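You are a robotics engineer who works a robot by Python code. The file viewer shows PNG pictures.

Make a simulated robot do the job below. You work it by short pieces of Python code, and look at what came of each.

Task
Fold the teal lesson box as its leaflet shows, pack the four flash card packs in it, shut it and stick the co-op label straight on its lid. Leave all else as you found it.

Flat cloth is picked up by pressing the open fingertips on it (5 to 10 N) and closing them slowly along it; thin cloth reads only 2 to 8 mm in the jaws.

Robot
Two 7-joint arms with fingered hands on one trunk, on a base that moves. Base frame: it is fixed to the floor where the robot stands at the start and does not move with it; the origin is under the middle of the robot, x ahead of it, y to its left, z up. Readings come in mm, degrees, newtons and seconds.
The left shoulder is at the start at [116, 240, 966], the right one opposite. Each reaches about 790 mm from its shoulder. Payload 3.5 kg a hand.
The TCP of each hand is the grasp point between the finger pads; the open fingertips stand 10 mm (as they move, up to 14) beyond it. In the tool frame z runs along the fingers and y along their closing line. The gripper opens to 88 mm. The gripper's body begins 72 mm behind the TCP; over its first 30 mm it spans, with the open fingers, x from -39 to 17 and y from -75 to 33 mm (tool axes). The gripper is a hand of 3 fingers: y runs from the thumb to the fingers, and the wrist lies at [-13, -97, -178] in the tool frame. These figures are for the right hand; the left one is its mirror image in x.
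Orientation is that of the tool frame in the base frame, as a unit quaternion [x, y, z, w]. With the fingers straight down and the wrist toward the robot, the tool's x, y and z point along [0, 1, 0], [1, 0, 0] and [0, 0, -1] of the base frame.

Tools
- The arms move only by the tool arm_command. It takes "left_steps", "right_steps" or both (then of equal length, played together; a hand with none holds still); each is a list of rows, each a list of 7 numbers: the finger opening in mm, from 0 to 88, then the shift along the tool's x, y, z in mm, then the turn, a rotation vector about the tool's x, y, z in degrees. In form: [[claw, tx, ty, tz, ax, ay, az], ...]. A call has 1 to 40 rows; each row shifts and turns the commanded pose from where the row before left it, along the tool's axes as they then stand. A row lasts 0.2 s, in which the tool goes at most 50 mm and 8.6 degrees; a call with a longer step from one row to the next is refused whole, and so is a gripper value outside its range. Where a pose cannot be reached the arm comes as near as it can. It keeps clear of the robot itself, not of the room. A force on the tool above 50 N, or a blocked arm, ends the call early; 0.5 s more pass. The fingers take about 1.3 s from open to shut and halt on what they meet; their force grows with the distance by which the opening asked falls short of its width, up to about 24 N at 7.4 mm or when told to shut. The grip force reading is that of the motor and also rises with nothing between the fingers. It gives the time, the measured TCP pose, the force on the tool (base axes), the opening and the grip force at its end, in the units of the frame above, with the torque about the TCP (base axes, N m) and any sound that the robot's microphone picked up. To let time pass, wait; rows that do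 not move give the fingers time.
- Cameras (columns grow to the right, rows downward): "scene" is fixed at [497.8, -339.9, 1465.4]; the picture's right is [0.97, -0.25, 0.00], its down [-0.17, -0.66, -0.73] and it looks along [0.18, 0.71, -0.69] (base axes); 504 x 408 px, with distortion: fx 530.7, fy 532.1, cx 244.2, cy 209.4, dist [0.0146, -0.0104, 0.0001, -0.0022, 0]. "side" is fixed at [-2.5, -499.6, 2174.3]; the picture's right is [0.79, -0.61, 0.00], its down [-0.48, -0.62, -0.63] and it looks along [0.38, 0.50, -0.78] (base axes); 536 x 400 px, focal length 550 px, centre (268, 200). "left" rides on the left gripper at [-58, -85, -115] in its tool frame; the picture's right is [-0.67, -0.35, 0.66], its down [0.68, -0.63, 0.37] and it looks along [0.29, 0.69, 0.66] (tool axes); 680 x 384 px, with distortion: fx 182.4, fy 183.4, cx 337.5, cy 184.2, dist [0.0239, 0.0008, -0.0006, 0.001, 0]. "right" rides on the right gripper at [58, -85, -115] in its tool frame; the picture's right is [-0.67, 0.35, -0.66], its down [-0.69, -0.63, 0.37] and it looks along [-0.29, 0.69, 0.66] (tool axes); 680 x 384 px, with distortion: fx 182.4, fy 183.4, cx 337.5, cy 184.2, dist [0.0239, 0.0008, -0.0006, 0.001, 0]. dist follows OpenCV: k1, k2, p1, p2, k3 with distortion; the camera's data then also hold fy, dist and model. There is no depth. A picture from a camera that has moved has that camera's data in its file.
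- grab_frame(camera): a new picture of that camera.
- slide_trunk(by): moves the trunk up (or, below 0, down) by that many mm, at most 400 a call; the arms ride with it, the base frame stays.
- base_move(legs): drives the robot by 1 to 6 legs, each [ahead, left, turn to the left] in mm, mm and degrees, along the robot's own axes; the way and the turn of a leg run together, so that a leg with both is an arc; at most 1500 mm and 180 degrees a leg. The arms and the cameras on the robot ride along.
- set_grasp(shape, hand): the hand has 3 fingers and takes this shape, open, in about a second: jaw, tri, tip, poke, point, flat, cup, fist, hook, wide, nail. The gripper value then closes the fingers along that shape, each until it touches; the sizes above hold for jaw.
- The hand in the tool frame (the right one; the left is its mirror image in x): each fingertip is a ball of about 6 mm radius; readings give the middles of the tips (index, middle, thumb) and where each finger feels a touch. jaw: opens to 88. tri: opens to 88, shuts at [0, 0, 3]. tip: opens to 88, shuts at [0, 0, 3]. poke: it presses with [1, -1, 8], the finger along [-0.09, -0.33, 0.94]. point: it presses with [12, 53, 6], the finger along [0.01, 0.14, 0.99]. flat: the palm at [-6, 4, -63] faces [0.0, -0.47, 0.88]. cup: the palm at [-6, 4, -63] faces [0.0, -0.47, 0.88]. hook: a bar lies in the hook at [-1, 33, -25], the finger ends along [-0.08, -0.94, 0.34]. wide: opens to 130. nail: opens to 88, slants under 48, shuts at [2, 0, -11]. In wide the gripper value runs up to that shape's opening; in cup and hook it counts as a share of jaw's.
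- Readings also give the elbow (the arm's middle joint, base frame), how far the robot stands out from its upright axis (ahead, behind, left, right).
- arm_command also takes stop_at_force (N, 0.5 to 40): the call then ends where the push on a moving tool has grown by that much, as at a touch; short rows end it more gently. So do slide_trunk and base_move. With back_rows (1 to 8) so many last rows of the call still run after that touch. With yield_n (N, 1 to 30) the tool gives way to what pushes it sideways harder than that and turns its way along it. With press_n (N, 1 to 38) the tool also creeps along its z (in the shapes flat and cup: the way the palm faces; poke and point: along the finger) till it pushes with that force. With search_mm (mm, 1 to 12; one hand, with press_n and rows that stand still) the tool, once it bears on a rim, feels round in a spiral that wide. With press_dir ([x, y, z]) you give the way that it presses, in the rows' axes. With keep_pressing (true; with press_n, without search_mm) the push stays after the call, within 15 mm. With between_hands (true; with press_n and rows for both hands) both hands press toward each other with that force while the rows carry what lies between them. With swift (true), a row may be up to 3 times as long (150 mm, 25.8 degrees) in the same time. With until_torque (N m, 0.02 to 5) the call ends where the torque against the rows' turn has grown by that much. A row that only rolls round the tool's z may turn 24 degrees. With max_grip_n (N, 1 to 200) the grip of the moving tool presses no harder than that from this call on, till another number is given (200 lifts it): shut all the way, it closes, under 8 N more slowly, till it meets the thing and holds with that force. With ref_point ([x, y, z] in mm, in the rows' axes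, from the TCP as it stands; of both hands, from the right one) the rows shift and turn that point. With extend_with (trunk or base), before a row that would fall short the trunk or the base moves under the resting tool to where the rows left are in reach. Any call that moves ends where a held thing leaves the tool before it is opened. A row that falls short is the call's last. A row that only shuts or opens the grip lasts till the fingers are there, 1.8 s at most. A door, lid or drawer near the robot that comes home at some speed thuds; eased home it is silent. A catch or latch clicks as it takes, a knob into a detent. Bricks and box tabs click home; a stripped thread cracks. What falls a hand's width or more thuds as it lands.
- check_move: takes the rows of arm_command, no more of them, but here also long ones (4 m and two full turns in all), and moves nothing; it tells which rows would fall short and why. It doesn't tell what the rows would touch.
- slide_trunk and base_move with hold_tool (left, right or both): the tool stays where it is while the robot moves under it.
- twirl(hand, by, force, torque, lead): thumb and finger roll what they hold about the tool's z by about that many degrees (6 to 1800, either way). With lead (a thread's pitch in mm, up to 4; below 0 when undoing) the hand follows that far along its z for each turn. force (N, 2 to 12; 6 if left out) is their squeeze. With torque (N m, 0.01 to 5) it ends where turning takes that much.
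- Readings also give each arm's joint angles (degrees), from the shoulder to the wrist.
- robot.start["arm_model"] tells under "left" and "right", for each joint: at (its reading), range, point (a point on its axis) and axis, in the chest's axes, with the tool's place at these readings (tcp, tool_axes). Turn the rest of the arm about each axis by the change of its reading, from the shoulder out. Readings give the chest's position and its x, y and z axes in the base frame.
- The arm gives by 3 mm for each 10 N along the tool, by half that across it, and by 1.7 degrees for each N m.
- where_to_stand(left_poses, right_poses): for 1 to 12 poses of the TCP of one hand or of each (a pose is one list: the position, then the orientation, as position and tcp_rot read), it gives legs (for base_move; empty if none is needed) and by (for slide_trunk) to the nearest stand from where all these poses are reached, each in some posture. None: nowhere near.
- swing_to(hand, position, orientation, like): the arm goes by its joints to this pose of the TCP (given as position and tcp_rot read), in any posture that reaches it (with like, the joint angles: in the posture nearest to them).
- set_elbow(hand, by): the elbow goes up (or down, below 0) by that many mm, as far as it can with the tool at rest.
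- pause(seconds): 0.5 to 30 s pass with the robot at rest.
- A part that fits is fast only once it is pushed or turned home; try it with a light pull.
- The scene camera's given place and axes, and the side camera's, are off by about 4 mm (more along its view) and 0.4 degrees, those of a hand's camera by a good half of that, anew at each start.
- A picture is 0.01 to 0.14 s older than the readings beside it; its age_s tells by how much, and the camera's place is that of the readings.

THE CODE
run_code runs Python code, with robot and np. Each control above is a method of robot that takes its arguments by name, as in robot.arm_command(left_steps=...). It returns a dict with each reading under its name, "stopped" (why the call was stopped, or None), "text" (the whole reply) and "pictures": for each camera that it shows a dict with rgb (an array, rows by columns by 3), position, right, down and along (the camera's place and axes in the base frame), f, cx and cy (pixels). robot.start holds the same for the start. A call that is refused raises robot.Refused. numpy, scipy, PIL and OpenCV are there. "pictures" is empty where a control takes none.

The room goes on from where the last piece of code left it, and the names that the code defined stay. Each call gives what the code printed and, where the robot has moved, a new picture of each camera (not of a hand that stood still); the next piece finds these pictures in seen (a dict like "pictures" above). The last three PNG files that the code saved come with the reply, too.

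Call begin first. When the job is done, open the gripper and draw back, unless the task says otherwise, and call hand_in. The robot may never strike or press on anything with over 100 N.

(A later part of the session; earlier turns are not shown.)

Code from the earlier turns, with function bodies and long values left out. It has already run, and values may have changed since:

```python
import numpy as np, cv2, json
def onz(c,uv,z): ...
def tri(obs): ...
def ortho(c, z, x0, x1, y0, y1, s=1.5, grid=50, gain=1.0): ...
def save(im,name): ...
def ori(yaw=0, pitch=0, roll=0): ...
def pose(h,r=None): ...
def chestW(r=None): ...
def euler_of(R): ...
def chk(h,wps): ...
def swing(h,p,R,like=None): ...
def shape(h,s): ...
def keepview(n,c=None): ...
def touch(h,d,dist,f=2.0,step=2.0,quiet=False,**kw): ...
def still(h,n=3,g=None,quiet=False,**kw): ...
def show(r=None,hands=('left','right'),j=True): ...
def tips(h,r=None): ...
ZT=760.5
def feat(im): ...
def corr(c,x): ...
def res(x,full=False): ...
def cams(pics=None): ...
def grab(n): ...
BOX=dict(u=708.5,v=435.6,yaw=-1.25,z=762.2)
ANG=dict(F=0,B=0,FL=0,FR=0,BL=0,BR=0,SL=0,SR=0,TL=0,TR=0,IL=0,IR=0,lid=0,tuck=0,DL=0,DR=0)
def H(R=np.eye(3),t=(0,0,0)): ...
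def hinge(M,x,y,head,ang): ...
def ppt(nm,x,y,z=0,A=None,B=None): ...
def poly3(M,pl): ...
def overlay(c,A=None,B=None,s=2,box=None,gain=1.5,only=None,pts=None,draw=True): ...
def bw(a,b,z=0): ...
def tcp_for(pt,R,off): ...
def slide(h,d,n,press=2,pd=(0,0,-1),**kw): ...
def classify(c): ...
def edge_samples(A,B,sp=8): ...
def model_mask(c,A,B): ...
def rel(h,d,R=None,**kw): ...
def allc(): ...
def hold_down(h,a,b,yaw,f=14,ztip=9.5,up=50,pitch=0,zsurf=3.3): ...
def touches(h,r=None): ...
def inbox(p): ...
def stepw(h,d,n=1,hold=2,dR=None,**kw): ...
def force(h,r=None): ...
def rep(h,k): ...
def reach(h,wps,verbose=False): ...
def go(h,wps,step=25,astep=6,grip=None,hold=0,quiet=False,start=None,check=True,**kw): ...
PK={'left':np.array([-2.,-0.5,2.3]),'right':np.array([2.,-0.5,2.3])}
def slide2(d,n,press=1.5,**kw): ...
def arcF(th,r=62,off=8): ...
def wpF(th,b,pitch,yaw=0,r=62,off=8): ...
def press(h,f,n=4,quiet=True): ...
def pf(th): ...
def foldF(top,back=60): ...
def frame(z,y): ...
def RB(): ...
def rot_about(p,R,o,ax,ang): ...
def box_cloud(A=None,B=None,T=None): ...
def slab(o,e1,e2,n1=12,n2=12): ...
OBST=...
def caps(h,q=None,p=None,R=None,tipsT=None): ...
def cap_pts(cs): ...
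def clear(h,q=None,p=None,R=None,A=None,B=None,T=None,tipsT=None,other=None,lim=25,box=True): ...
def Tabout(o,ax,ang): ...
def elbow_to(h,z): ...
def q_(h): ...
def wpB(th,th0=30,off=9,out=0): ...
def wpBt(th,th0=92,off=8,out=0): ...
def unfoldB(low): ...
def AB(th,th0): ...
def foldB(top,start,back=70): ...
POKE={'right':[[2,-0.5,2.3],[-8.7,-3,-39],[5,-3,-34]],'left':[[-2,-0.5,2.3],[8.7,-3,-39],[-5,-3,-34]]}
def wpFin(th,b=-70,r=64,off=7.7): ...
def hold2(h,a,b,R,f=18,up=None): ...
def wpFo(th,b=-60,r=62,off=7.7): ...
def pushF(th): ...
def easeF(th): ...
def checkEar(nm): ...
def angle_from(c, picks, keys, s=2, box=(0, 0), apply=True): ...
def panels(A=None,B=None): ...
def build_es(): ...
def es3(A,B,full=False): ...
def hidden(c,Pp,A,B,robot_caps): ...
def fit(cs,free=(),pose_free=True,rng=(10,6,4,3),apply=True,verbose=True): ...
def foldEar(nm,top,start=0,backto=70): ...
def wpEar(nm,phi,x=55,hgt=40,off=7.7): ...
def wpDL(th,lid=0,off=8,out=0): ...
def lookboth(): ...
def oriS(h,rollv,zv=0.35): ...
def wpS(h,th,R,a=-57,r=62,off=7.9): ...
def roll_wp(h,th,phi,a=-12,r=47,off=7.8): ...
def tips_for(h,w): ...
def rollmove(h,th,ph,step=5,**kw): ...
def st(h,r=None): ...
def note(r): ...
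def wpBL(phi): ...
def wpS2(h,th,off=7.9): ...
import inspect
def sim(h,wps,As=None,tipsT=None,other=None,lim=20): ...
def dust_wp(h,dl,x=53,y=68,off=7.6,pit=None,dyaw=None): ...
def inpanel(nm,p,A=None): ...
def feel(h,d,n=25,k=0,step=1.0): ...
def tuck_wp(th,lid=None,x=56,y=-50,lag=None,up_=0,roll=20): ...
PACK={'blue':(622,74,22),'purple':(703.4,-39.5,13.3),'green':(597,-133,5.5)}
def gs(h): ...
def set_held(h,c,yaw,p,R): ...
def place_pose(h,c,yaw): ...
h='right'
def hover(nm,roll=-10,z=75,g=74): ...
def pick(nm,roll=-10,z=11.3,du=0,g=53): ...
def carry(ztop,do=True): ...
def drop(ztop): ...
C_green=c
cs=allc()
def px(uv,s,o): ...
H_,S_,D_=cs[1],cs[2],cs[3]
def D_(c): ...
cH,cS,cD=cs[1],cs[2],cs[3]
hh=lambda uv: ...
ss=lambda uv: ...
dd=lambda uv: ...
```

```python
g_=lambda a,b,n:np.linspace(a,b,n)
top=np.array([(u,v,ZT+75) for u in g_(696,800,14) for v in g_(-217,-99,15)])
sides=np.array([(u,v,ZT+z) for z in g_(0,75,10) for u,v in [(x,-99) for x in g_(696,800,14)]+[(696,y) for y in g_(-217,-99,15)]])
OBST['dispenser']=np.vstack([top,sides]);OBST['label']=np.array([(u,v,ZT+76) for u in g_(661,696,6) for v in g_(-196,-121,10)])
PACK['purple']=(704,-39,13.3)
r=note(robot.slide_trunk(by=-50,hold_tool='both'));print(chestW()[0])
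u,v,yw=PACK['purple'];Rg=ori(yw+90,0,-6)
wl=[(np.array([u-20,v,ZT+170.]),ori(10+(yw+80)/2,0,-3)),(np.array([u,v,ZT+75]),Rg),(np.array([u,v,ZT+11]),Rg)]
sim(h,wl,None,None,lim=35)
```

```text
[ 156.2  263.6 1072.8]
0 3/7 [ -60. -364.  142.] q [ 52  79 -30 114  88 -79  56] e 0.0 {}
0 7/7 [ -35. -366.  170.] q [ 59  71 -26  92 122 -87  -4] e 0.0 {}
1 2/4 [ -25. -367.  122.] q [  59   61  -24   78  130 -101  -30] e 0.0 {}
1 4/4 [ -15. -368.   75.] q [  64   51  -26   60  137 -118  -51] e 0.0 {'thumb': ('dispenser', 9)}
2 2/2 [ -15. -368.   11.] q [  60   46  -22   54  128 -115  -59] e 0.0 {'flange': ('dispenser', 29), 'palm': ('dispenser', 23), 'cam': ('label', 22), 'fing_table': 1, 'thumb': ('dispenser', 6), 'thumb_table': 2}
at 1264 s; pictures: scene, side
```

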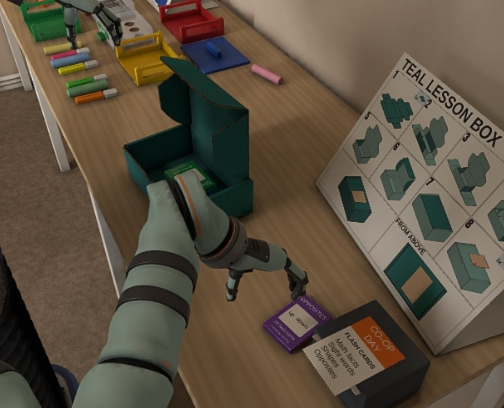

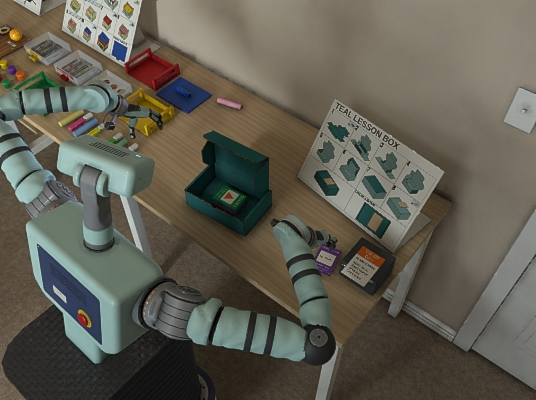

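```python
c=hover('purple',roll=-6,z=85,g=71);C_purple=c
```

```text
R [703.9 -36.3 846.1] ypr [103.5   0.5  -5.7] F [ 0.3 -0.2 -0.3] w 71.8 g 0.1 q [  65   54  -27   62  140 -118  -49]
at 1269 s; pictures: scene, right, side, a.png
```

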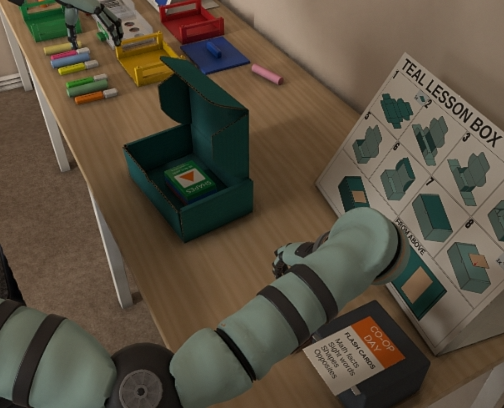

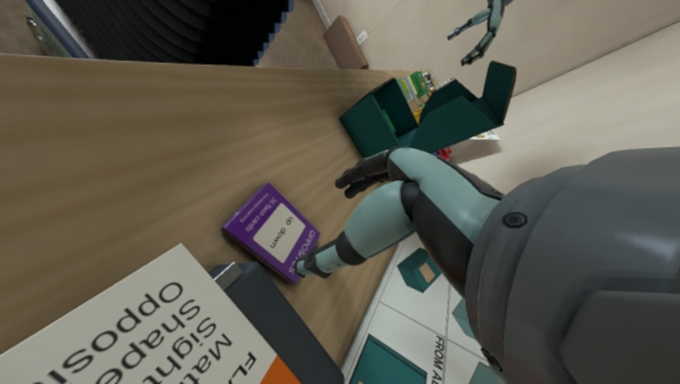

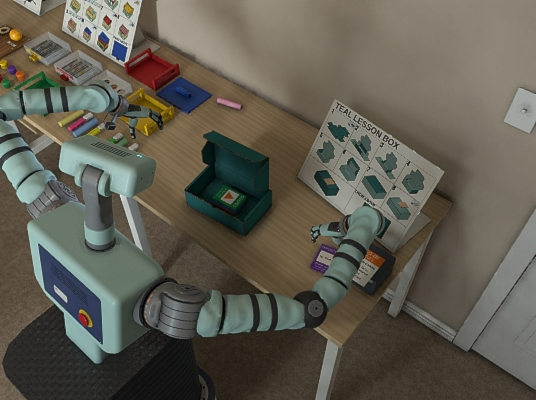

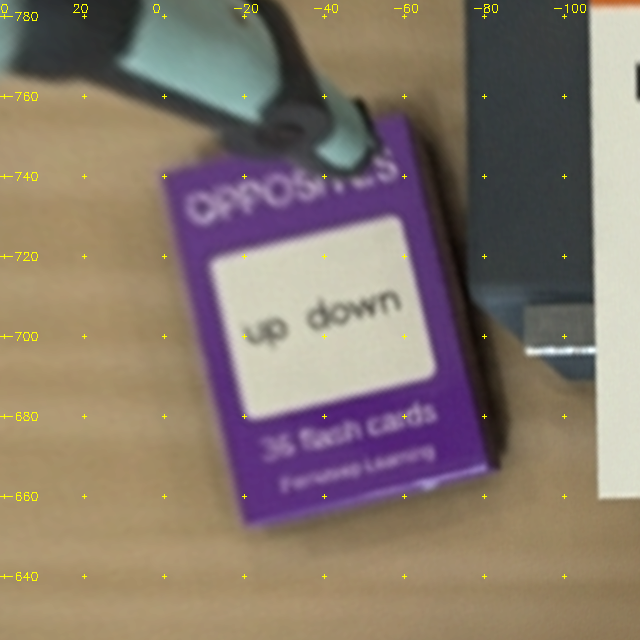

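```python
PACK['purple']=(704.2,-39.3,13.1)
ok=pick('purple',roll=-6,z=10.6)
```

```text
tcp [704.7 -40.3   9.4] F [ 0.2 -0.3 -0.5] w 71.8 g 0.1 [None, None, None] 
[[692.1  -1.1   6. ]
 [705.3   2.1   7.7]
 [714.  -80.6   6.6]]
tcp [704.5 -40.6   9.6] F [-0.   0.3  0.7] w 57.5 g 15.6 [array([693.1,  -9.9,   5.2]), array([707.3,  -8.5,   7.1]), array([711.9, -73.2,   6.6])] 
tcp [705.1 -40.4  39.8] F [-0.1  0.  -0.5] w 57.0 g 14.2 [array([693.8, -11.1,  36.1]), array([706.6,  -8. ,  37.5]), array([711.9, -72.9,  37.1])] 
['right_mean force: [-0.08, 0.01, -0.49]']
at 1276 s; pictures: scene, right, side
```

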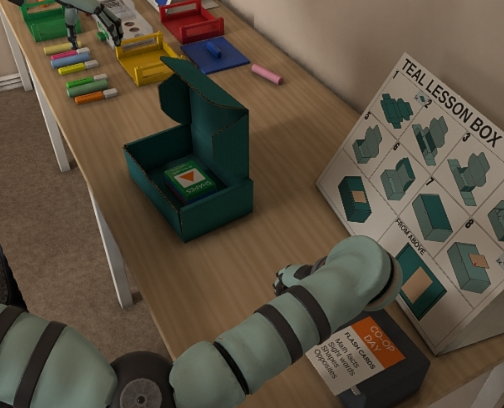

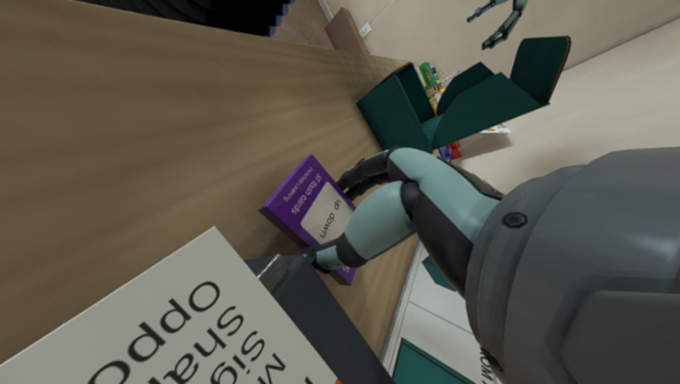

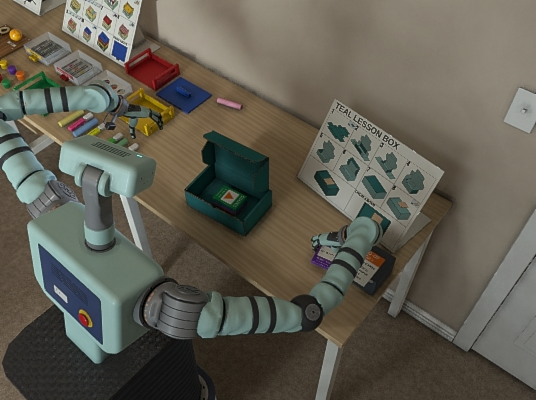

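```python
C_lab2=grab('right')
rel(h,(-10,20,70),quiet=True)
r=note(robot.slide_trunk(by=50,hold_tool='both'));print(chestW()[0])
STK=np.array([677.3,329.2,0])
carry(40.5)
```

```text
[ 138.9  262.7 1121. ]
R [675.3 331.9 821.9] ypr [ 7.2  0.5 -5.6] F [ 0.1  0.1 -0.4] w 58.4 g 17.9 q [  73   11  -61   76   54 -100   94]
  | right_touch: [[6.5, 31.0, 4.1], [-10.7, 30.5, 2.9], [0.2, -33.5, 2.7]]
tcp [675.3 331.9  61.4] F [ 0.1  0.1 -0.4] w 58.4 g 17.9 [array([705.3, 341.8,  56.9]), array([706.9, 324.8,  59.8]), array([642. , 327.6,  58.4])]
at 1285 s; pictures: scene, right, side, a.png
```

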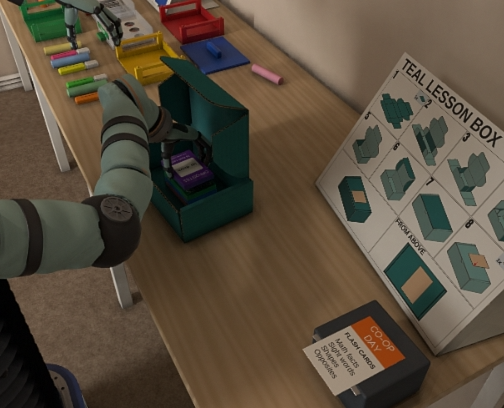

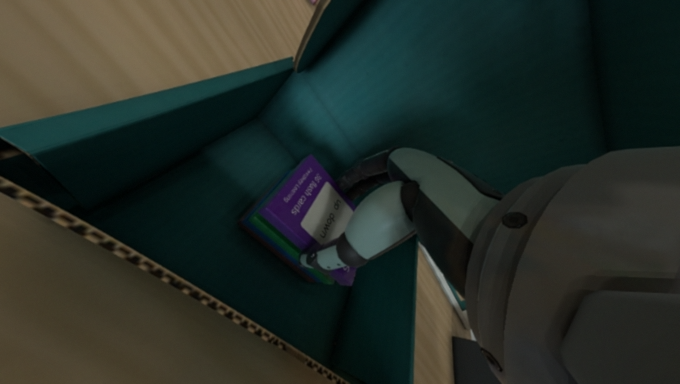

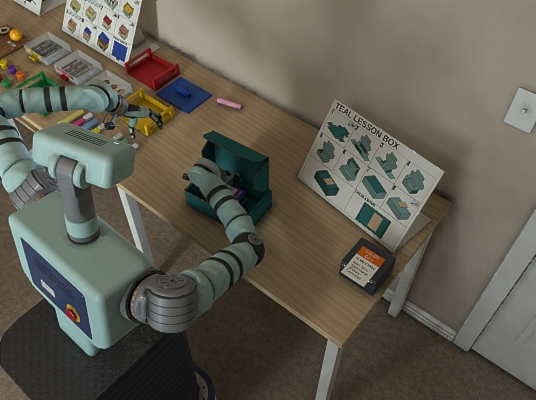

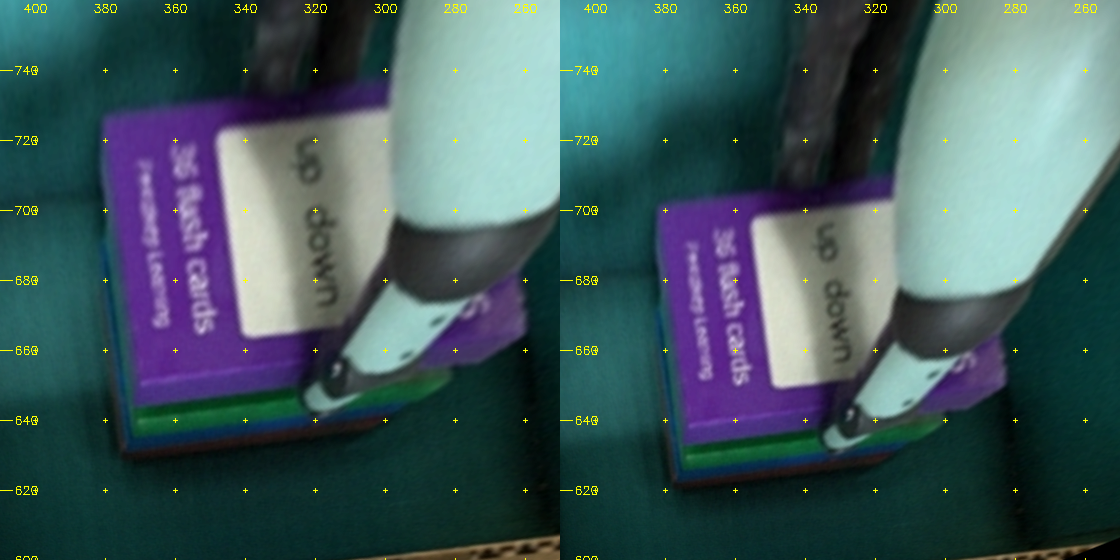

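```python
rel(h,(2,-3,0),quiet=True)
drop(40.5)
go(h,[(bw(-70,-230,200),ori(35,10))],quiet=True,hold=2)
cs=allc();fit(cs,['F','B','lid','tuck','DL','DR'],pose_free=True,rng=(6,4,3))
save(overlay(cs[2],s=4,box=(100,40,290,260),gain=1.8),'a.png');save(overlay(cs[3],s=7,box=(170,120,290,245),gain=1.8,draw=False),'b.png')
```

```text
tcp [678.5 328.9  48.6] F [ 0.9 -0.8 -0.8] w 57.2 g 15.1 [array([708.7, 337.9,  45.9]), array([710. , 323.2,  47.1]), array([645.6, 325.1,  44.9])] stopped in row 16 (right hand): the force on the tool changed by as much as was asked; the commanded pose now lies on the row's line, as far along as the tool got
pack bottom at 39.0
tcp [678.5 328.8  48.6] F [-0.2 -0.  -0.1] w 73.8 g 0.2 [None, None, None] 
fit u 673.7(0.2) v 327.9(0.2) yaw 6.7(0.1) F 85.5(0.2) B 90.9(0.5) lid -1.1(0.8) tuck 64.1(0.5) DL 95.8(0.7) DR 98.3(0.6) n [216, 246, 165, 207] med 0.47
at 1296 s; pictures: scene, right, side, a.png, b.png
```

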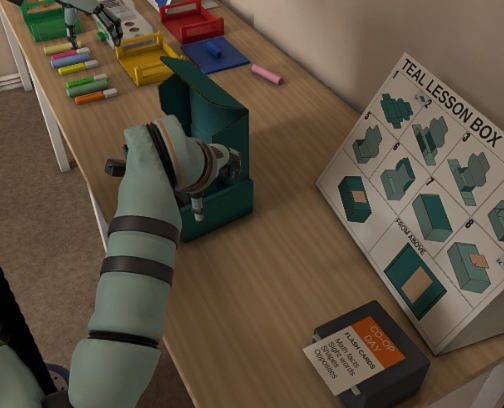

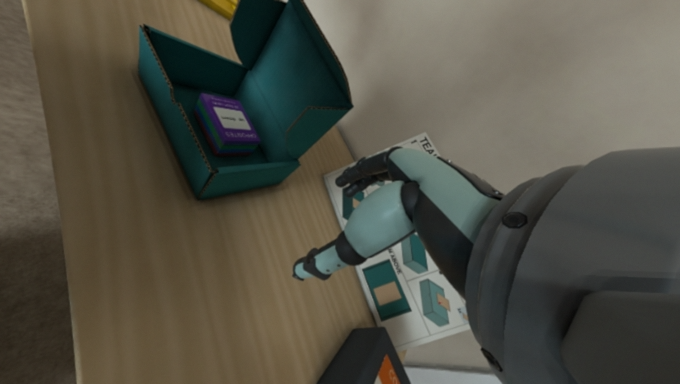

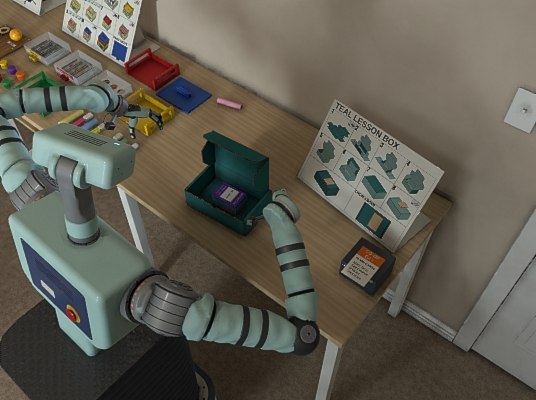

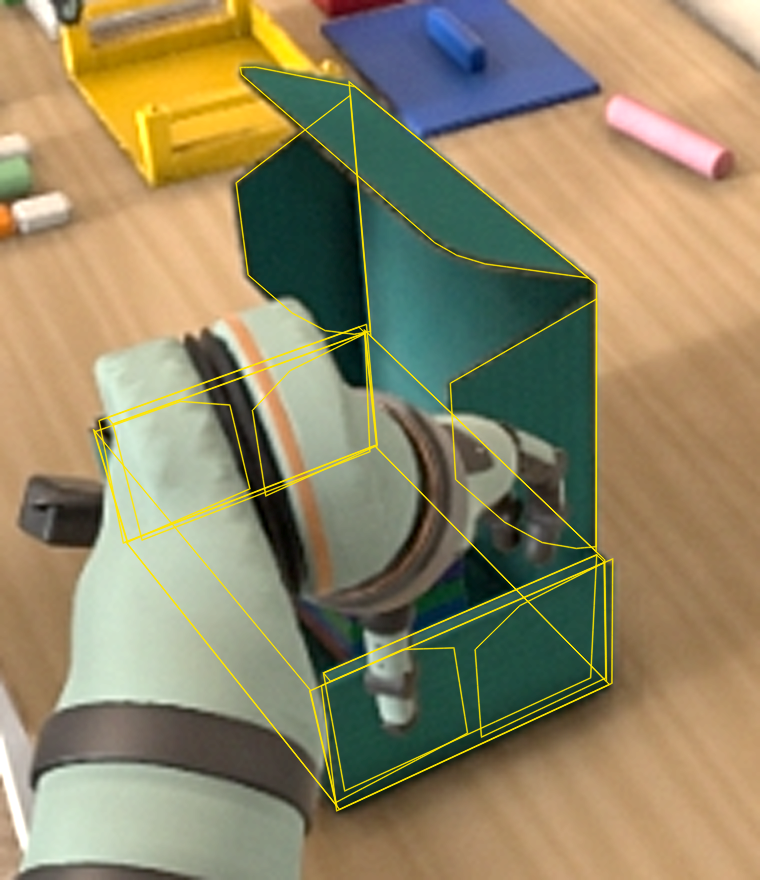

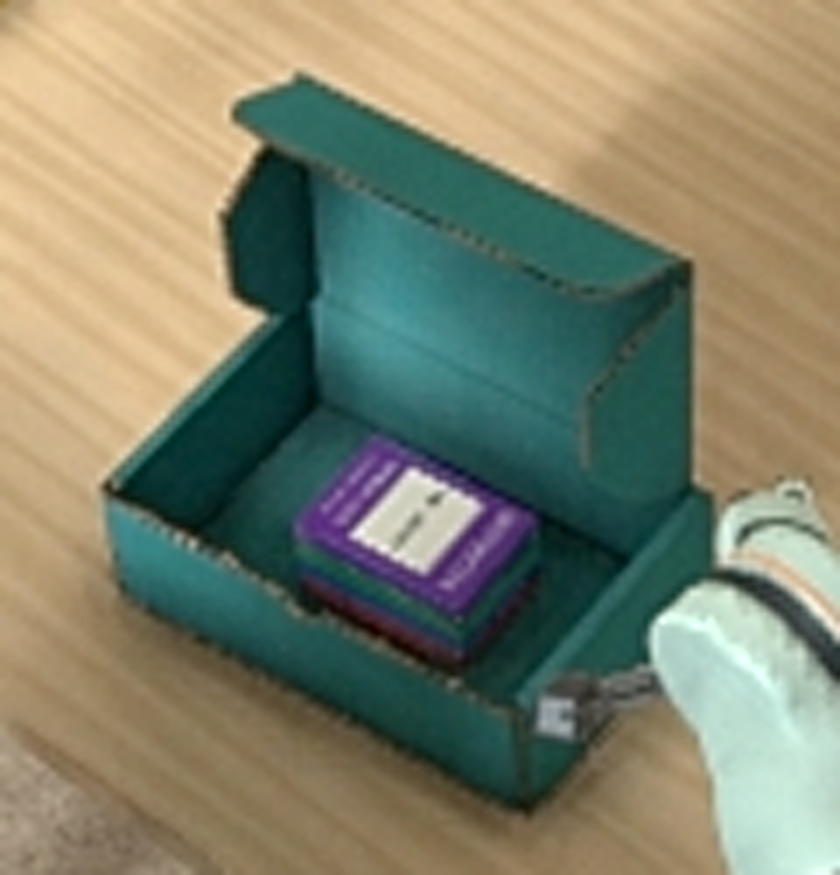

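```python
def tk_wp(be,th,x=47,y=-25,off=7.6,pit=None,yaw=32):
    A={'lid':be,'tuck':th};pit=np.interp(be,[0,45,65],[20,40,48]) if pit is None else pit
    R=ori(BOX['yaw']+yaw,pit);return tcp_for(ppt('tuck',x,y,-off,A),R,PK['right']),R
def ld_wp(be,r=52,y=45,off=7.6,pit=12,yaw=-62):
    R=ori(BOX['yaw']+yaw,pit);return tcp_for(ppt('lid',r,y,-off,{'lid':be}),R,PK['left']),R
seq=[(0,64),(20,68),(40,74),(46,80),(54,97),(58,104),(65,103)]
wr=[(bw(-20,-150,300),ori(38,15)),tk_wp(0,64,off=40)]+[tk_wp(*s) for s in seq]
As=[None]*2+[{'lid':a,'tuck':b} for a,b in seq]
sim('right',wr,As,POKE['right'],lim=15)
e,qr=reach('right',wr[:5]);e,qr2=reach('right',wr)
wl=[(bw(20,200,250),ori(-50,10)),ld_wp(42,off=50),ld_wp(42),ld_wp(58),ld_wp(65),ld_wp(90,r=100)]
sim('left',wl[:3],[{'lid':42,'tuck':76}]*3,POKE['left'],lim=20,other=caps('right',qr,*wr[4],POKE['right']))
sim('left',wl,[{'lid':42,'tuck':76}]*3+[{'lid':58,'tuck':104},{'lid':65,'tuck':103},{'lid':90,'tuck':88}],POKE['left'],lim=20,other=caps('right',qr2,*wr[-1],POKE['right']))
for be,th in seq: print(be,th,'tip',inbox(ppt('tuck',70.5,0,-1.6,{'lid':be,'tuck':th})))
print('wall top inner',inbox(ppt('F',76.2,0,1.6)))
```

```text
0 2/4 [ -45. -190.  250.] q [ 59  53 -27 115  86 -86  48] e 0.0 {}
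0 4/4 [ -20. -150.  300.] q [ 71  49 -32 108  87 -87  50] e 0.0 {}
1 2/4 [ 13. -88. 290.] q [ 75  39 -37 101  77 -82  51] e 0.0 {}
1 4/4 [ 46. -27. 280.] q [ 79  29 -41  90  68 -76  49] e 0.0 {}
2 1/1 [ 32. -27. 251.] q [ 75  30 -43  94  64 -75  51] e 0.0 {'fing': ('tuck', 0), 'thumb': ('tuck', 6)}
3 2/2 [-25. -27. 223.] q [ 62  33 -44 113  47 -72  60] e 0.0 {'fing': ('tuck', 0), 'thumb': ('tuck', 11)}
4 2/2 [-67. -27. 176.] q [ 46  32 -46 121  24 -62  60] e 0.0 {'fing': ('tuck', 0)}
5 1/1 [-74. -27. 156.] q [ 42  31 -47 121  16 -56  59] e 0.0 {'fing': ('tuck', 0)}
6 1/1 [-73. -27. 125.] q [ 36  30 -47 117   4 -45  59] e 0.0 {'fing': ('tuck', 0)}
7 1/1 [-71. -27. 112.] q [ 34  29 -47 115  -1 -40  58] e 0.0 {'fing': ('tuck', 0)}
8 1/1 [-74. -27.  94.] q [ 29  27 -46 112 -10 -32  58] e 0.0 {'fing': ('tuck', 0)}
0 1/3 [-22. 248. 230.] q [ 46  91 -31 112 109 -57  17] e 0.0 {}
0 3/3 [ 20. 200. 250.] q [ 56  74 -29  97 120 -71   0] e 0.0 {}
1 3/6 [ 48. 123. 202.] q [ 59  59 -33  91 107 -70   1] e 0.0 {}
1 6/6 [ 76.  46. 153.] q [ 62  43 -36  79  98 -67  -4] e 0.0 {}
2 1/1 [ 45.  46. 124.] q [ 56  44 -36  87  93 -64  -1] e 0.0 {'fing': ('lid', 0), 'thumb': ('lid', -3)}
0 1/3 [-22. 248. 230.] q [ 46  91 -31 112 109 -57  17] e 0.0 {}
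0 3/3 [ 20. 200. 250.] q [ 56  74 -29  97 120 -71   0] e 0.0 {}
1 3/6 [ 48. 123. 202.] q [ 59  59 -33  91 107 -70   1] e 0.0 {}
1 6/6 [ 76.  46. 153.] q [ 62  43 -36  79  98 -67  -4] e 0.0 {}
2 1/1 [ 45.  46. 124.] q [ 56  44 -36  87  93 -64  -1] e 0.0 {'fing': ('lid', 0), 'thumb': ('lid', -3)}
3 1/1 [ 34.  46. 114.] q [ 54  45 -36  90  91 -63   0] e 0.0 {'fing': ('lid', 0), 'thumb': ('lid', 6)}
4 1/1 [ 30.  46. 109.] q [ 53  45 -36  90  91 -63   0] e 0.0 {'fing': ('lid', 0), 'thumb': ('lid', 10)}
5 1/1 [-26.  46.  87.] q [ 45  48 -37 104  82 -60   8] e 0.0 {'fing': ('lid', 0), 'thumb': ('lid', 20)}
0 64 tip [  7.2  -0.  253. ]
20 68 tip [-48.9  -0.  215.1]
40 74 tip [-85.6  -0.  158.4]
46 80 tip [-89.1  -0.  135.2]
54 97 tip [-78.9   0.   99.4]
58 104 tip [-72.   -0.   85.5]
65 103 tip [-72.9  -0.   68.1]
wall top inner [-78.4   0.   77.8]
at 1296 s; pictures: none, as the robot has not moved
```

```python
def ld_wp(be,r=52,y=45,off=7.6,pit=12,yaw=-80,roll=-8):
    R=ori(BOX['yaw']+yaw,pit,roll);return tcp_for(ppt('lid',r,y,-off,{'lid':be}),R,PK['left']),R
wl=[(bw(20,200,250),ori(-50,10)),ld_wp(44,off=50),ld_wp(44),ld_wp(58),ld_wp(65),ld_wp(90,r=100)]
sim('left',wl,[{'lid':44,'tuck':76}]*3+[{'lid':58,'tuck':104},{'lid':65,'tuck':103},{'lid':90,'tuck':88}],POKE['left'],lim=20,other=caps('right',qr2,*wr[-1],POKE['right']))
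for k in ('left','right'):
    shape(k,'poke');still(k,2,g=0,quiet=True)
h='right'
go(h,wr[:2],quiet=True)
go(h,[tk_wp(0,64,off=12)],step=8,quiet=True,hold=1);rep(h,0)
for be,th in ((3,64),(10,66),(20,68),(30,71),(42,75)):
    go(h,[tk_wp(be,th)],step=7,quiet=True,hold=1);print(be,end=' ');rep(h,0)
ANG.update(lid=42,tuck=75)
cs=allc();fit(cs,['F','B','lid','tuck','DL','DR'],pose_free=True,rng=(8,5,3))
print(inpanel('tuck',tips(h)[0]))
save(overlay(cs[2],s=4,box=(100,60,290,260),gain=1.8),'a.png');save(overlay(cs[0],s=3,box=(330,0,680,220),gain=2),'b.png')
```

```text
0 1/3 [-22. 248. 230.] q [ 46  91 -31 112 109 -57  17] e 0.0 {}
0 3/3 [ 20. 200. 250.] q [ 56  74 -29  97 120 -71   0] e 0.0 {}
1 3/6 [ 47. 123. 201.] q [ 61  54 -30  81 120 -82 -10] e 0.0 {}
1 6/6 [ 74.  45. 153.] q [ 69  32 -25  53 120 -95 -24] e 0.0 {}
2 1/1 [ 44.  45. 123.] q [ 61  33 -24  65 116 -92 -22] e 0.0 {'fing': ('lid', 0), 'thumb': ('lid', 9)}
3 1/1 [ 34.  45. 114.] q [ 58  33 -23  68 115 -92 -21] e 0.0 {'fing': ('lid', 0), 'thumb': ('lid', 14)}
4 1/1 [ 31.  45. 109.] q [ 57  32 -22  69 114 -92 -20] e 0.0 {'fing': ('lid', 0), 'thumb': ('lid', 16)}
5 1/1 [-25.  45.  87.] q [ 46  35 -22  86 110 -88 -15] e 0.0 {'fing': ('lid', 0), 'thumb': ('lid', 20)}
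[[0.4, 4.3, 3.4], [7.3, -1.9, -35.3], [-9.0, 2.2, -31.8]] 0.0
[[2.1, 3.1, 2.9], [-7.4, -2.9, -35.0], [9.1, 2.3, -32.5]] 0.0
tip [ 32.6 -24.9 250.7] tcp [ 33.  -27.2 253.8] F [-0.1 -0.4  0.4] w 0.0 touch None 
3 tip [ 24.5 -24.7 247.3] tcp [ 23.6 -27.5 249.7] F [-0.   0.9  1.1] w 0.0 touch [ 21.8 -25.2 242.5] 
10 tip [  3.6 -22.5 236.1] tcp [  2.6 -25.4 238.3] F [-0.1 -0.6  0.9] w 0.0 touch [  3.  -22.6 231.7] 
20 tip [-26.1 -25.3 222.6] tcp [-25.4 -27.2 224.7] F [ 0.7 -0.2  1.2] w 0.0 touch [-25.4 -24.5 217.3] 
30 tip [-47.2 -22.6 200.2] tcp [-49.2 -26.6 201.2] F [0.7 0.1 1.8] w 0.0 touch [-41.9 -24.6 194.6] 
42 tip [-68.7 -25.9 167.9] tcp [-68.7 -28.2 168.7] F [ 0.3 -0.6 -0.9] w 0.0 touch None 
fit u 673.3(0.1) v 326.9(0.3) yaw 6.7(0.1) F 85.8(0.2) B 94.5(1.1) lid 40.8(1.9) tuck 55.4(2.4) DL 105.8(2.0) DR 111.6(2.7) n [123, 92, 117, 110] med 0.51
[ 35.9 -25.1   4.6]
at 1312 s; pictures: scene, right, left, side, a.png, b.png
```

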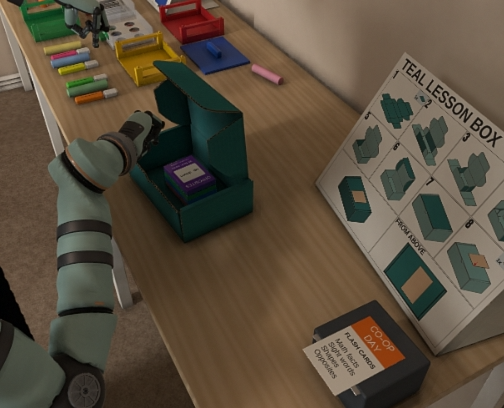

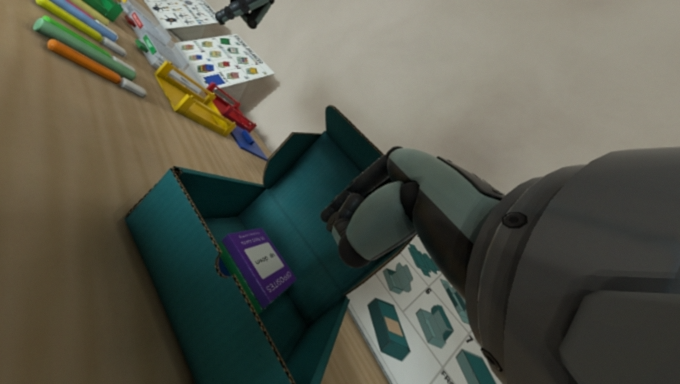

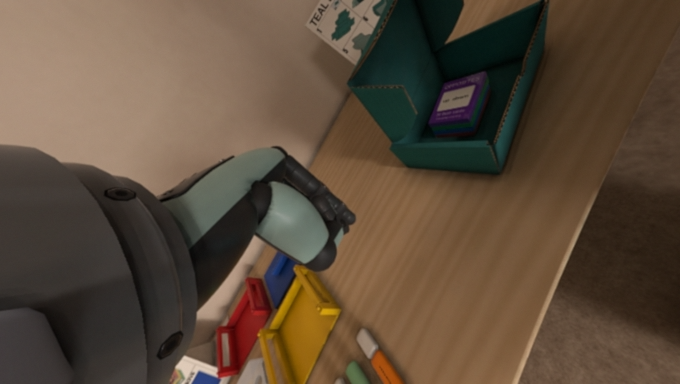

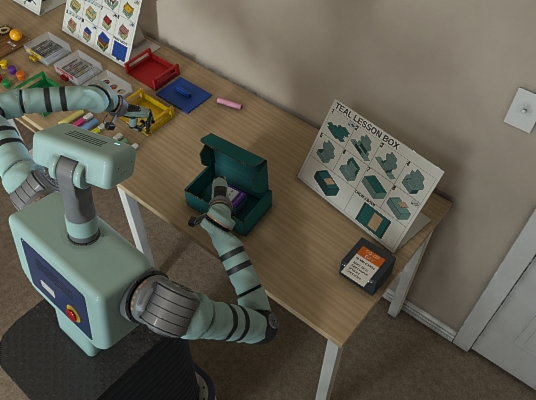

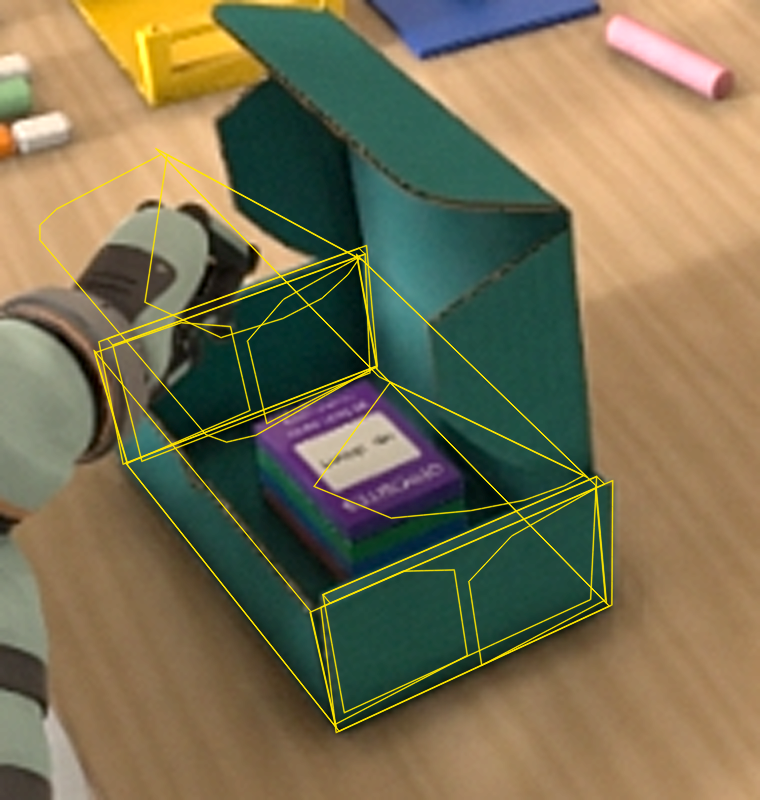

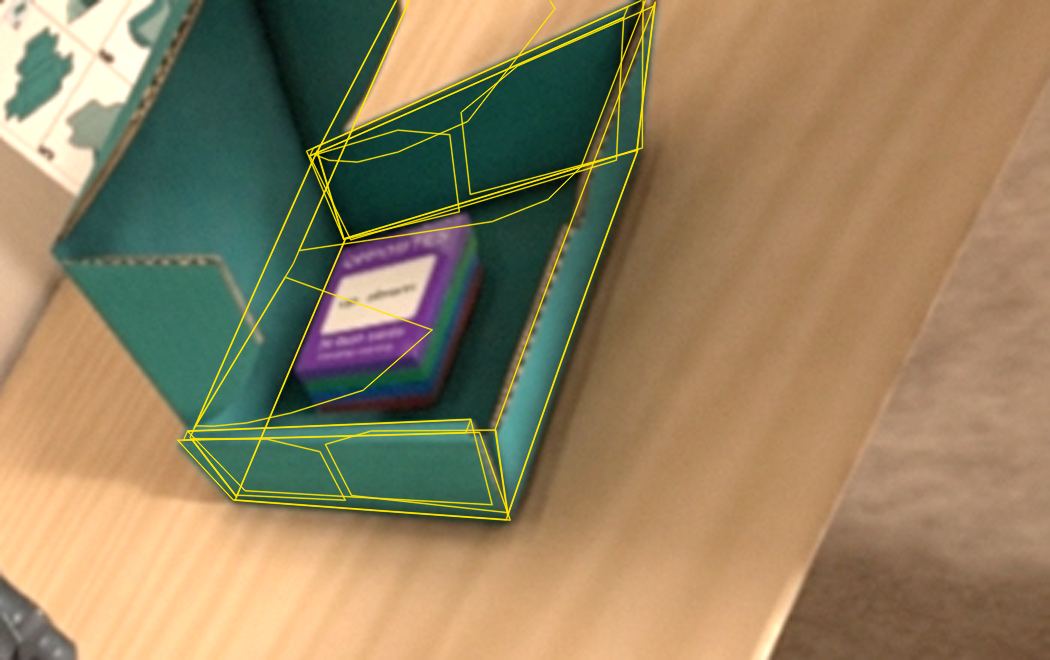

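```python
ANG.update(B=91,lid=5,tuck=64,DL=96,DR=98)
go(h,[(bw(-130,-90,170),ori(BOX['yaw']+32,30))],quiet=True,hold=1)
cs=allc();fit(cs,['F','B','lid','tuck','DL','DR'],pose_free=True,rng=(8,5,3))
save(overlay(cs[2],s=4,box=(100,40,290,260),gain=1.8),'a.png')
wl=[(bw(60,220,260),ori(-55,10)),ld_wp(4,r=115,y=75,off=35,pit=5,yaw=-60,roll=-20),ld_wp(4,r=115,y=75,pit=5,yaw=-60,roll=-20),ld_wp(25,r=115,y=60,pit=5,yaw=-70,roll=-15),ld_wp(45,r=115,y=45)]
sim('left',wl,[{'lid':4}]*3+[{'lid':25},{'lid':45}],POKE['left'],lim=20)
```

```text
fit u 673.2(0.2) v 327.3(0.3) yaw 6.8(0.1) F 85.3(0.2) B 91.4(0.5) lid 2.7(0.8) tuck 65.4(0.5) DL 95.4(0.5) DR 96.8(1.3) n [197, 169, 250, 212] med 0.53
0 2/4 [  8. 246. 240.] q [ 51  83 -30 102 117 -65   6] e 0.0 {}
0 4/4 [ 60. 220. 260.] q [ 62  67 -27  80 127 -84 -10] e 0.0 {}
1 2/5 [ 75. 162. 235.] q [ 67  55 -28  71 124 -90  -4] e 0.0 {}
1 5/5 [ 99.  76. 198.] q [ 76  35 -25  46 119 -98  -2] e 0.0 {'thumb': ('lid', 15)}
2 1/1 [ 71.  76. 195.] q [ 69  37 -23  60 118 -98   5] e 0.0 {'fing': ('lid', 0), 'thumb': ('lid', -11)}
3 1/1 [ 30.  61. 187.] q [  64   38  -23   73  118 -100    4] e 0.0 {'fing': ('lid', 1), 'thumb': ('lid', 2)}
4 1/1 [ -4.  45. 166.] q [ 56  37 -20  84 116 -96  -6] e 0.0 {'fing': ('lid', 0), 'thumb': ('lid', 9)}
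at 1313 s; pictures: scene, right, side, a.png
```

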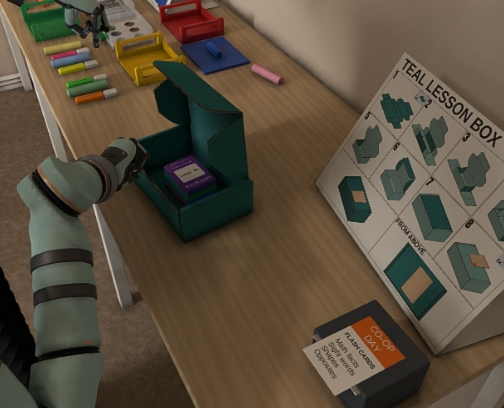

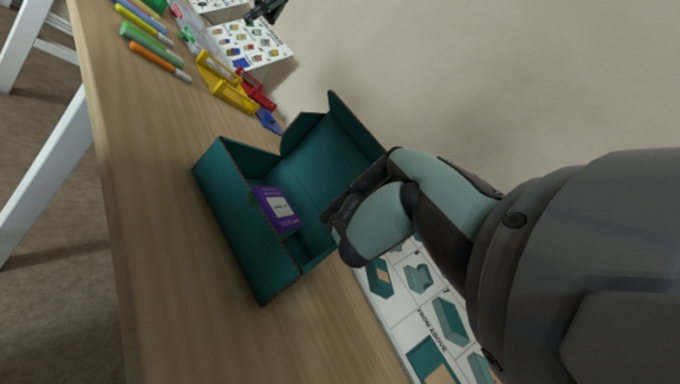

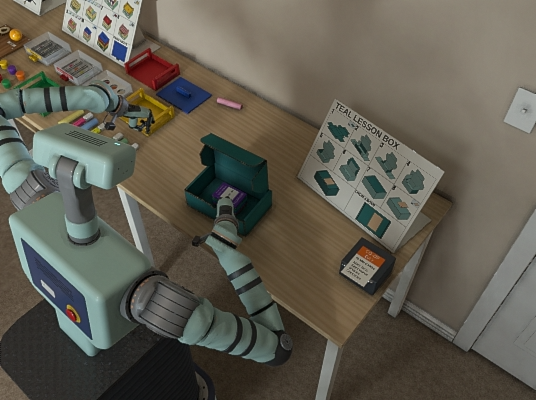

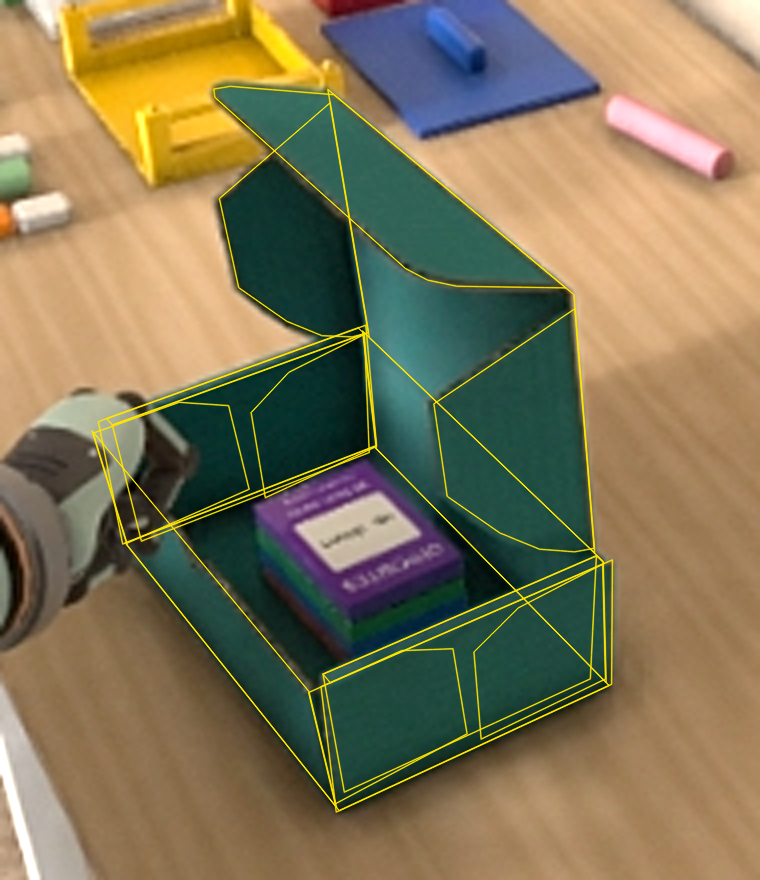

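```python
oth=caps('right',q_('right'),*pose('right'))
for yaw,pit,roll in ((-60,-10,-20),(-75,0,-18),(-45,-15,-10),(-80,10,-15)):
    w=ld_wp(3,r=130,y=60,pit=pit,yaw=yaw,roll=roll)
    e,q=reach('left',[(bw(60,220,270),ori(-55,10)),w]);print(yaw,pit,roll,round(e,1),q.round(),clear('left',q,*w,tipsT=POKE['left'],other=oth))
```

```text
-60 -10 -20 0.0 [  83.   35.  -39.   47.  124. -106.   13.] {'fing': ('lid', 0), 'thumb': ('tuck', 10)}
-75 0 -18 0.0 [  82.   32.  -31.   41.  128. -111.   -6.] {'fing': ('lid', 0), 'thumb': ('tuck', 7)}
-45 -15 -10 0.0 [ 85.  41. -49.  62. 114. -98.  31.] {'fing': ('lid', 0), 'thumb': ('tuck', 10)}
-80 10 -15 0.0 [  77.   33.  -24.   45.  129. -109.  -15.] {'fing': ('lid', 0), 'thumb': ('tuck', 2)}
at 1313 s; pictures: none, as the robot has not moved
```

```python
h='left'
kw0=dict(y=45,pit=-10,yaw=-60,roll=-16)
go(h,[(bw(50,220,275),ori(-55,5)),ld_wp(3,r=175,off=22,**kw0),ld_wp(3,r=129,off=18,**kw0)],quiet=True,hold=1);rep(h,0)
for be,r_ in ((4,129),(12,127),(19,125),(25,122)):
    go(h,[ld_wp(be,r=r_,**kw0)],step=6,quiet=True,hold=1);print(be,end=' ');rep(h,0)
ANG.update(lid=25)
cs=allc();fit(cs,['B','lid','tuck','DL','DR'],pose_free=True,rng=(6,4,3))
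print(inpanel('lid',tips(h)[0]))
save(overlay(cs[2],s=4,box=(100,40,290,260),gain=1.8),'a.png')
```

```text
tip [ 81.5  43.1 208.4] tcp [ 84.   44.  209.5] F [ 0.5 -0.3  0.2] w 0.0 touch None 
4 tip [ 68.   45.1 208.5] tcp [ 70.5  46.  209.6] F [-0.4 -0.7  0.1] w 0.0 touch None 
12 tip [ 51.6  45.5 203.1] tcp [ 53.8  45.8 204.5] F [ 0.8  0.1 -0.5] w 0.0 touch [ 45.9  44.9 202.3] 
19 tip [ 32.9  44.3 198.2] tcp [ 35.6  46.1 201.1] F [1.3 0.7 1.2] w 0.0 touch [ 29.4  44.  197.2] 
25 tip [ 25.3  43.8 190.3] tcp [ 28.   45.5 193.2] F [ 0.8 -0.4  2.2] w 0.0 touch [ 22.4  42.8 186.8] 
fit u 672.4(0.2) v 327.0(0.3) yaw 7.0(0.1) B 91.5(0.5) lid 22.6(0.8) tuck 63.9(0.7) DL 96.2(0.7) DR 97.3(1.2) n [50, 129, 234, 167] med 0.44
[120.6  43.9  -3.8]
at 1321 s; pictures: scene, left, side, a.png
```

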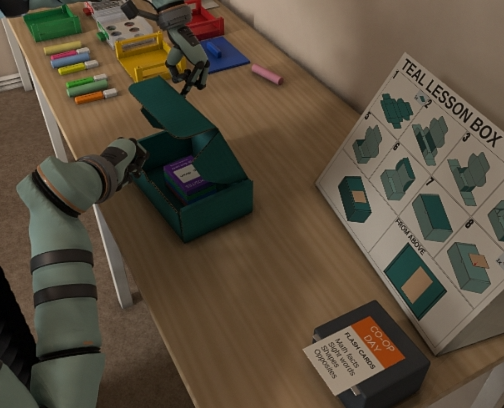

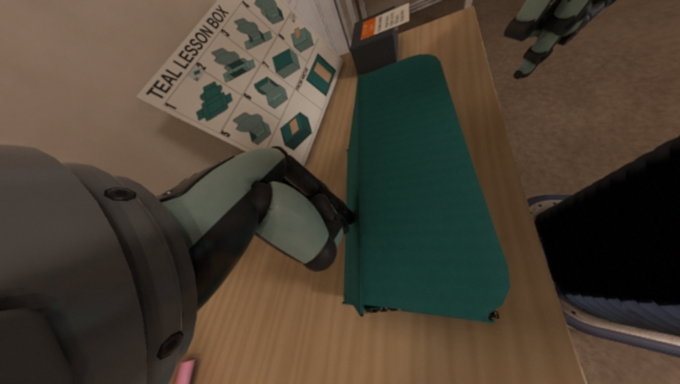

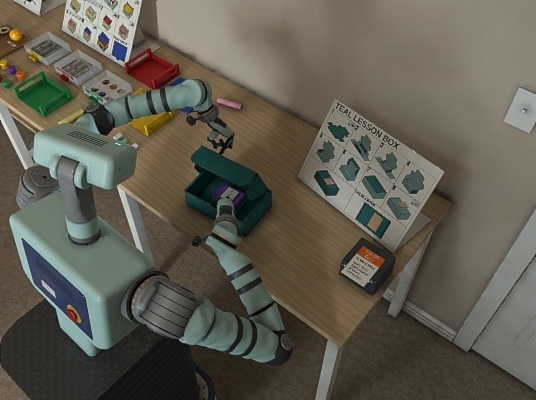

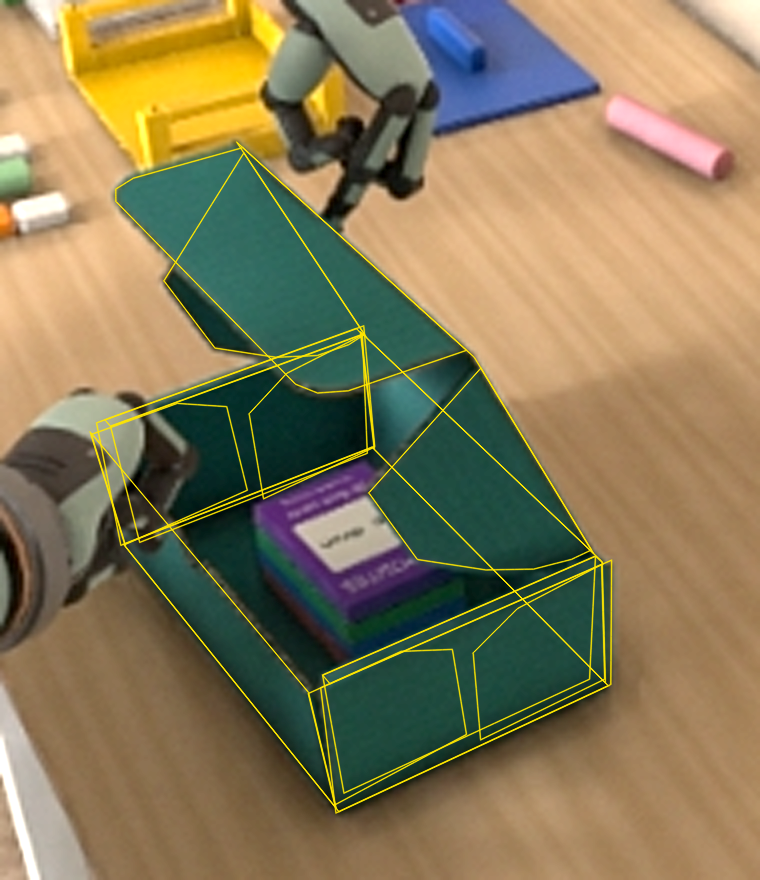

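```python
go('right',[(bw(-145,-70,185),ori(BOX['yaw']+32,32))],quiet=True)
for be,r_,f in ((28,120,.15),(32,117,.3),(36,113,.5),(42,108,.75),(48,102,1)):
    go(h,[ld_wp(be,r=r_,y=45,off=6.5,pit=-10+15*f,yaw=-60-15*f,roll=-16+8*f)],step=5,quiet=True,hold=2);print(be,end=' ');rep(h,0)
ANG.update(lid=47)
cs=allc();fit(cs,['F','B','lid','tuck','DL','DR'],pose_free=True,rng=(6,4,3))
print(inpanel('lid',tips(h)[0]))
save(overlay(cs[2],s=4,box=(100,80,290,260),gain=1.8),'a.png');save(overlay(cs[1],s=2,box=(0,0,520,384),gain=1.8),'b.png')
```

```text
28 tip [ 19.4  43.4 185.3] tcp [ 21.9  44.6 187.8] F [ 0.6 -0.2  1.7] w 0.0 touch [ 17.   41.6 180.7] 
32 tip [ 11.6  44.8 179.7] tcp [ 14.1  46.3 182.2] F [ 1.3 -0.4  1.9] w 0.0 touch [ 10.   41.7 173.5] 
36 tip [ 10.1  45.  172.8] tcp [ 12.4  45.7 173.8] F [1.3 0.5 2.2] w 0.0 touch [  7.8  42.  166.2] 
42 tip [  2.5  45.2 163.6] tcp [  4.8  45.8 164.7] F [1.  0.  1.9] w 0.0 touch [  0.2  42.1 157.1] 
48 tip [ -2.4  46.4 149.4] tcp [  0.5  44.7 151.1] F [1.5 0.  2.1] w 0.0 touch [ -4.1  42.6 143.4] 
fit u 671.6(0.3) v 327.0(0.2) yaw 7.0(0.1) F 85.4(0.3) B 91.6(0.4) lid 48.5(0.6) tuck 64.6(0.6) DL 95.9(1.0) DR 97.0(0.6) n [100, 175, 185, 158] med 0.52
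[101.7  46.3  -7.1]
at 1327 s; pictures: scene, right, left, side, a.png, b.png
```

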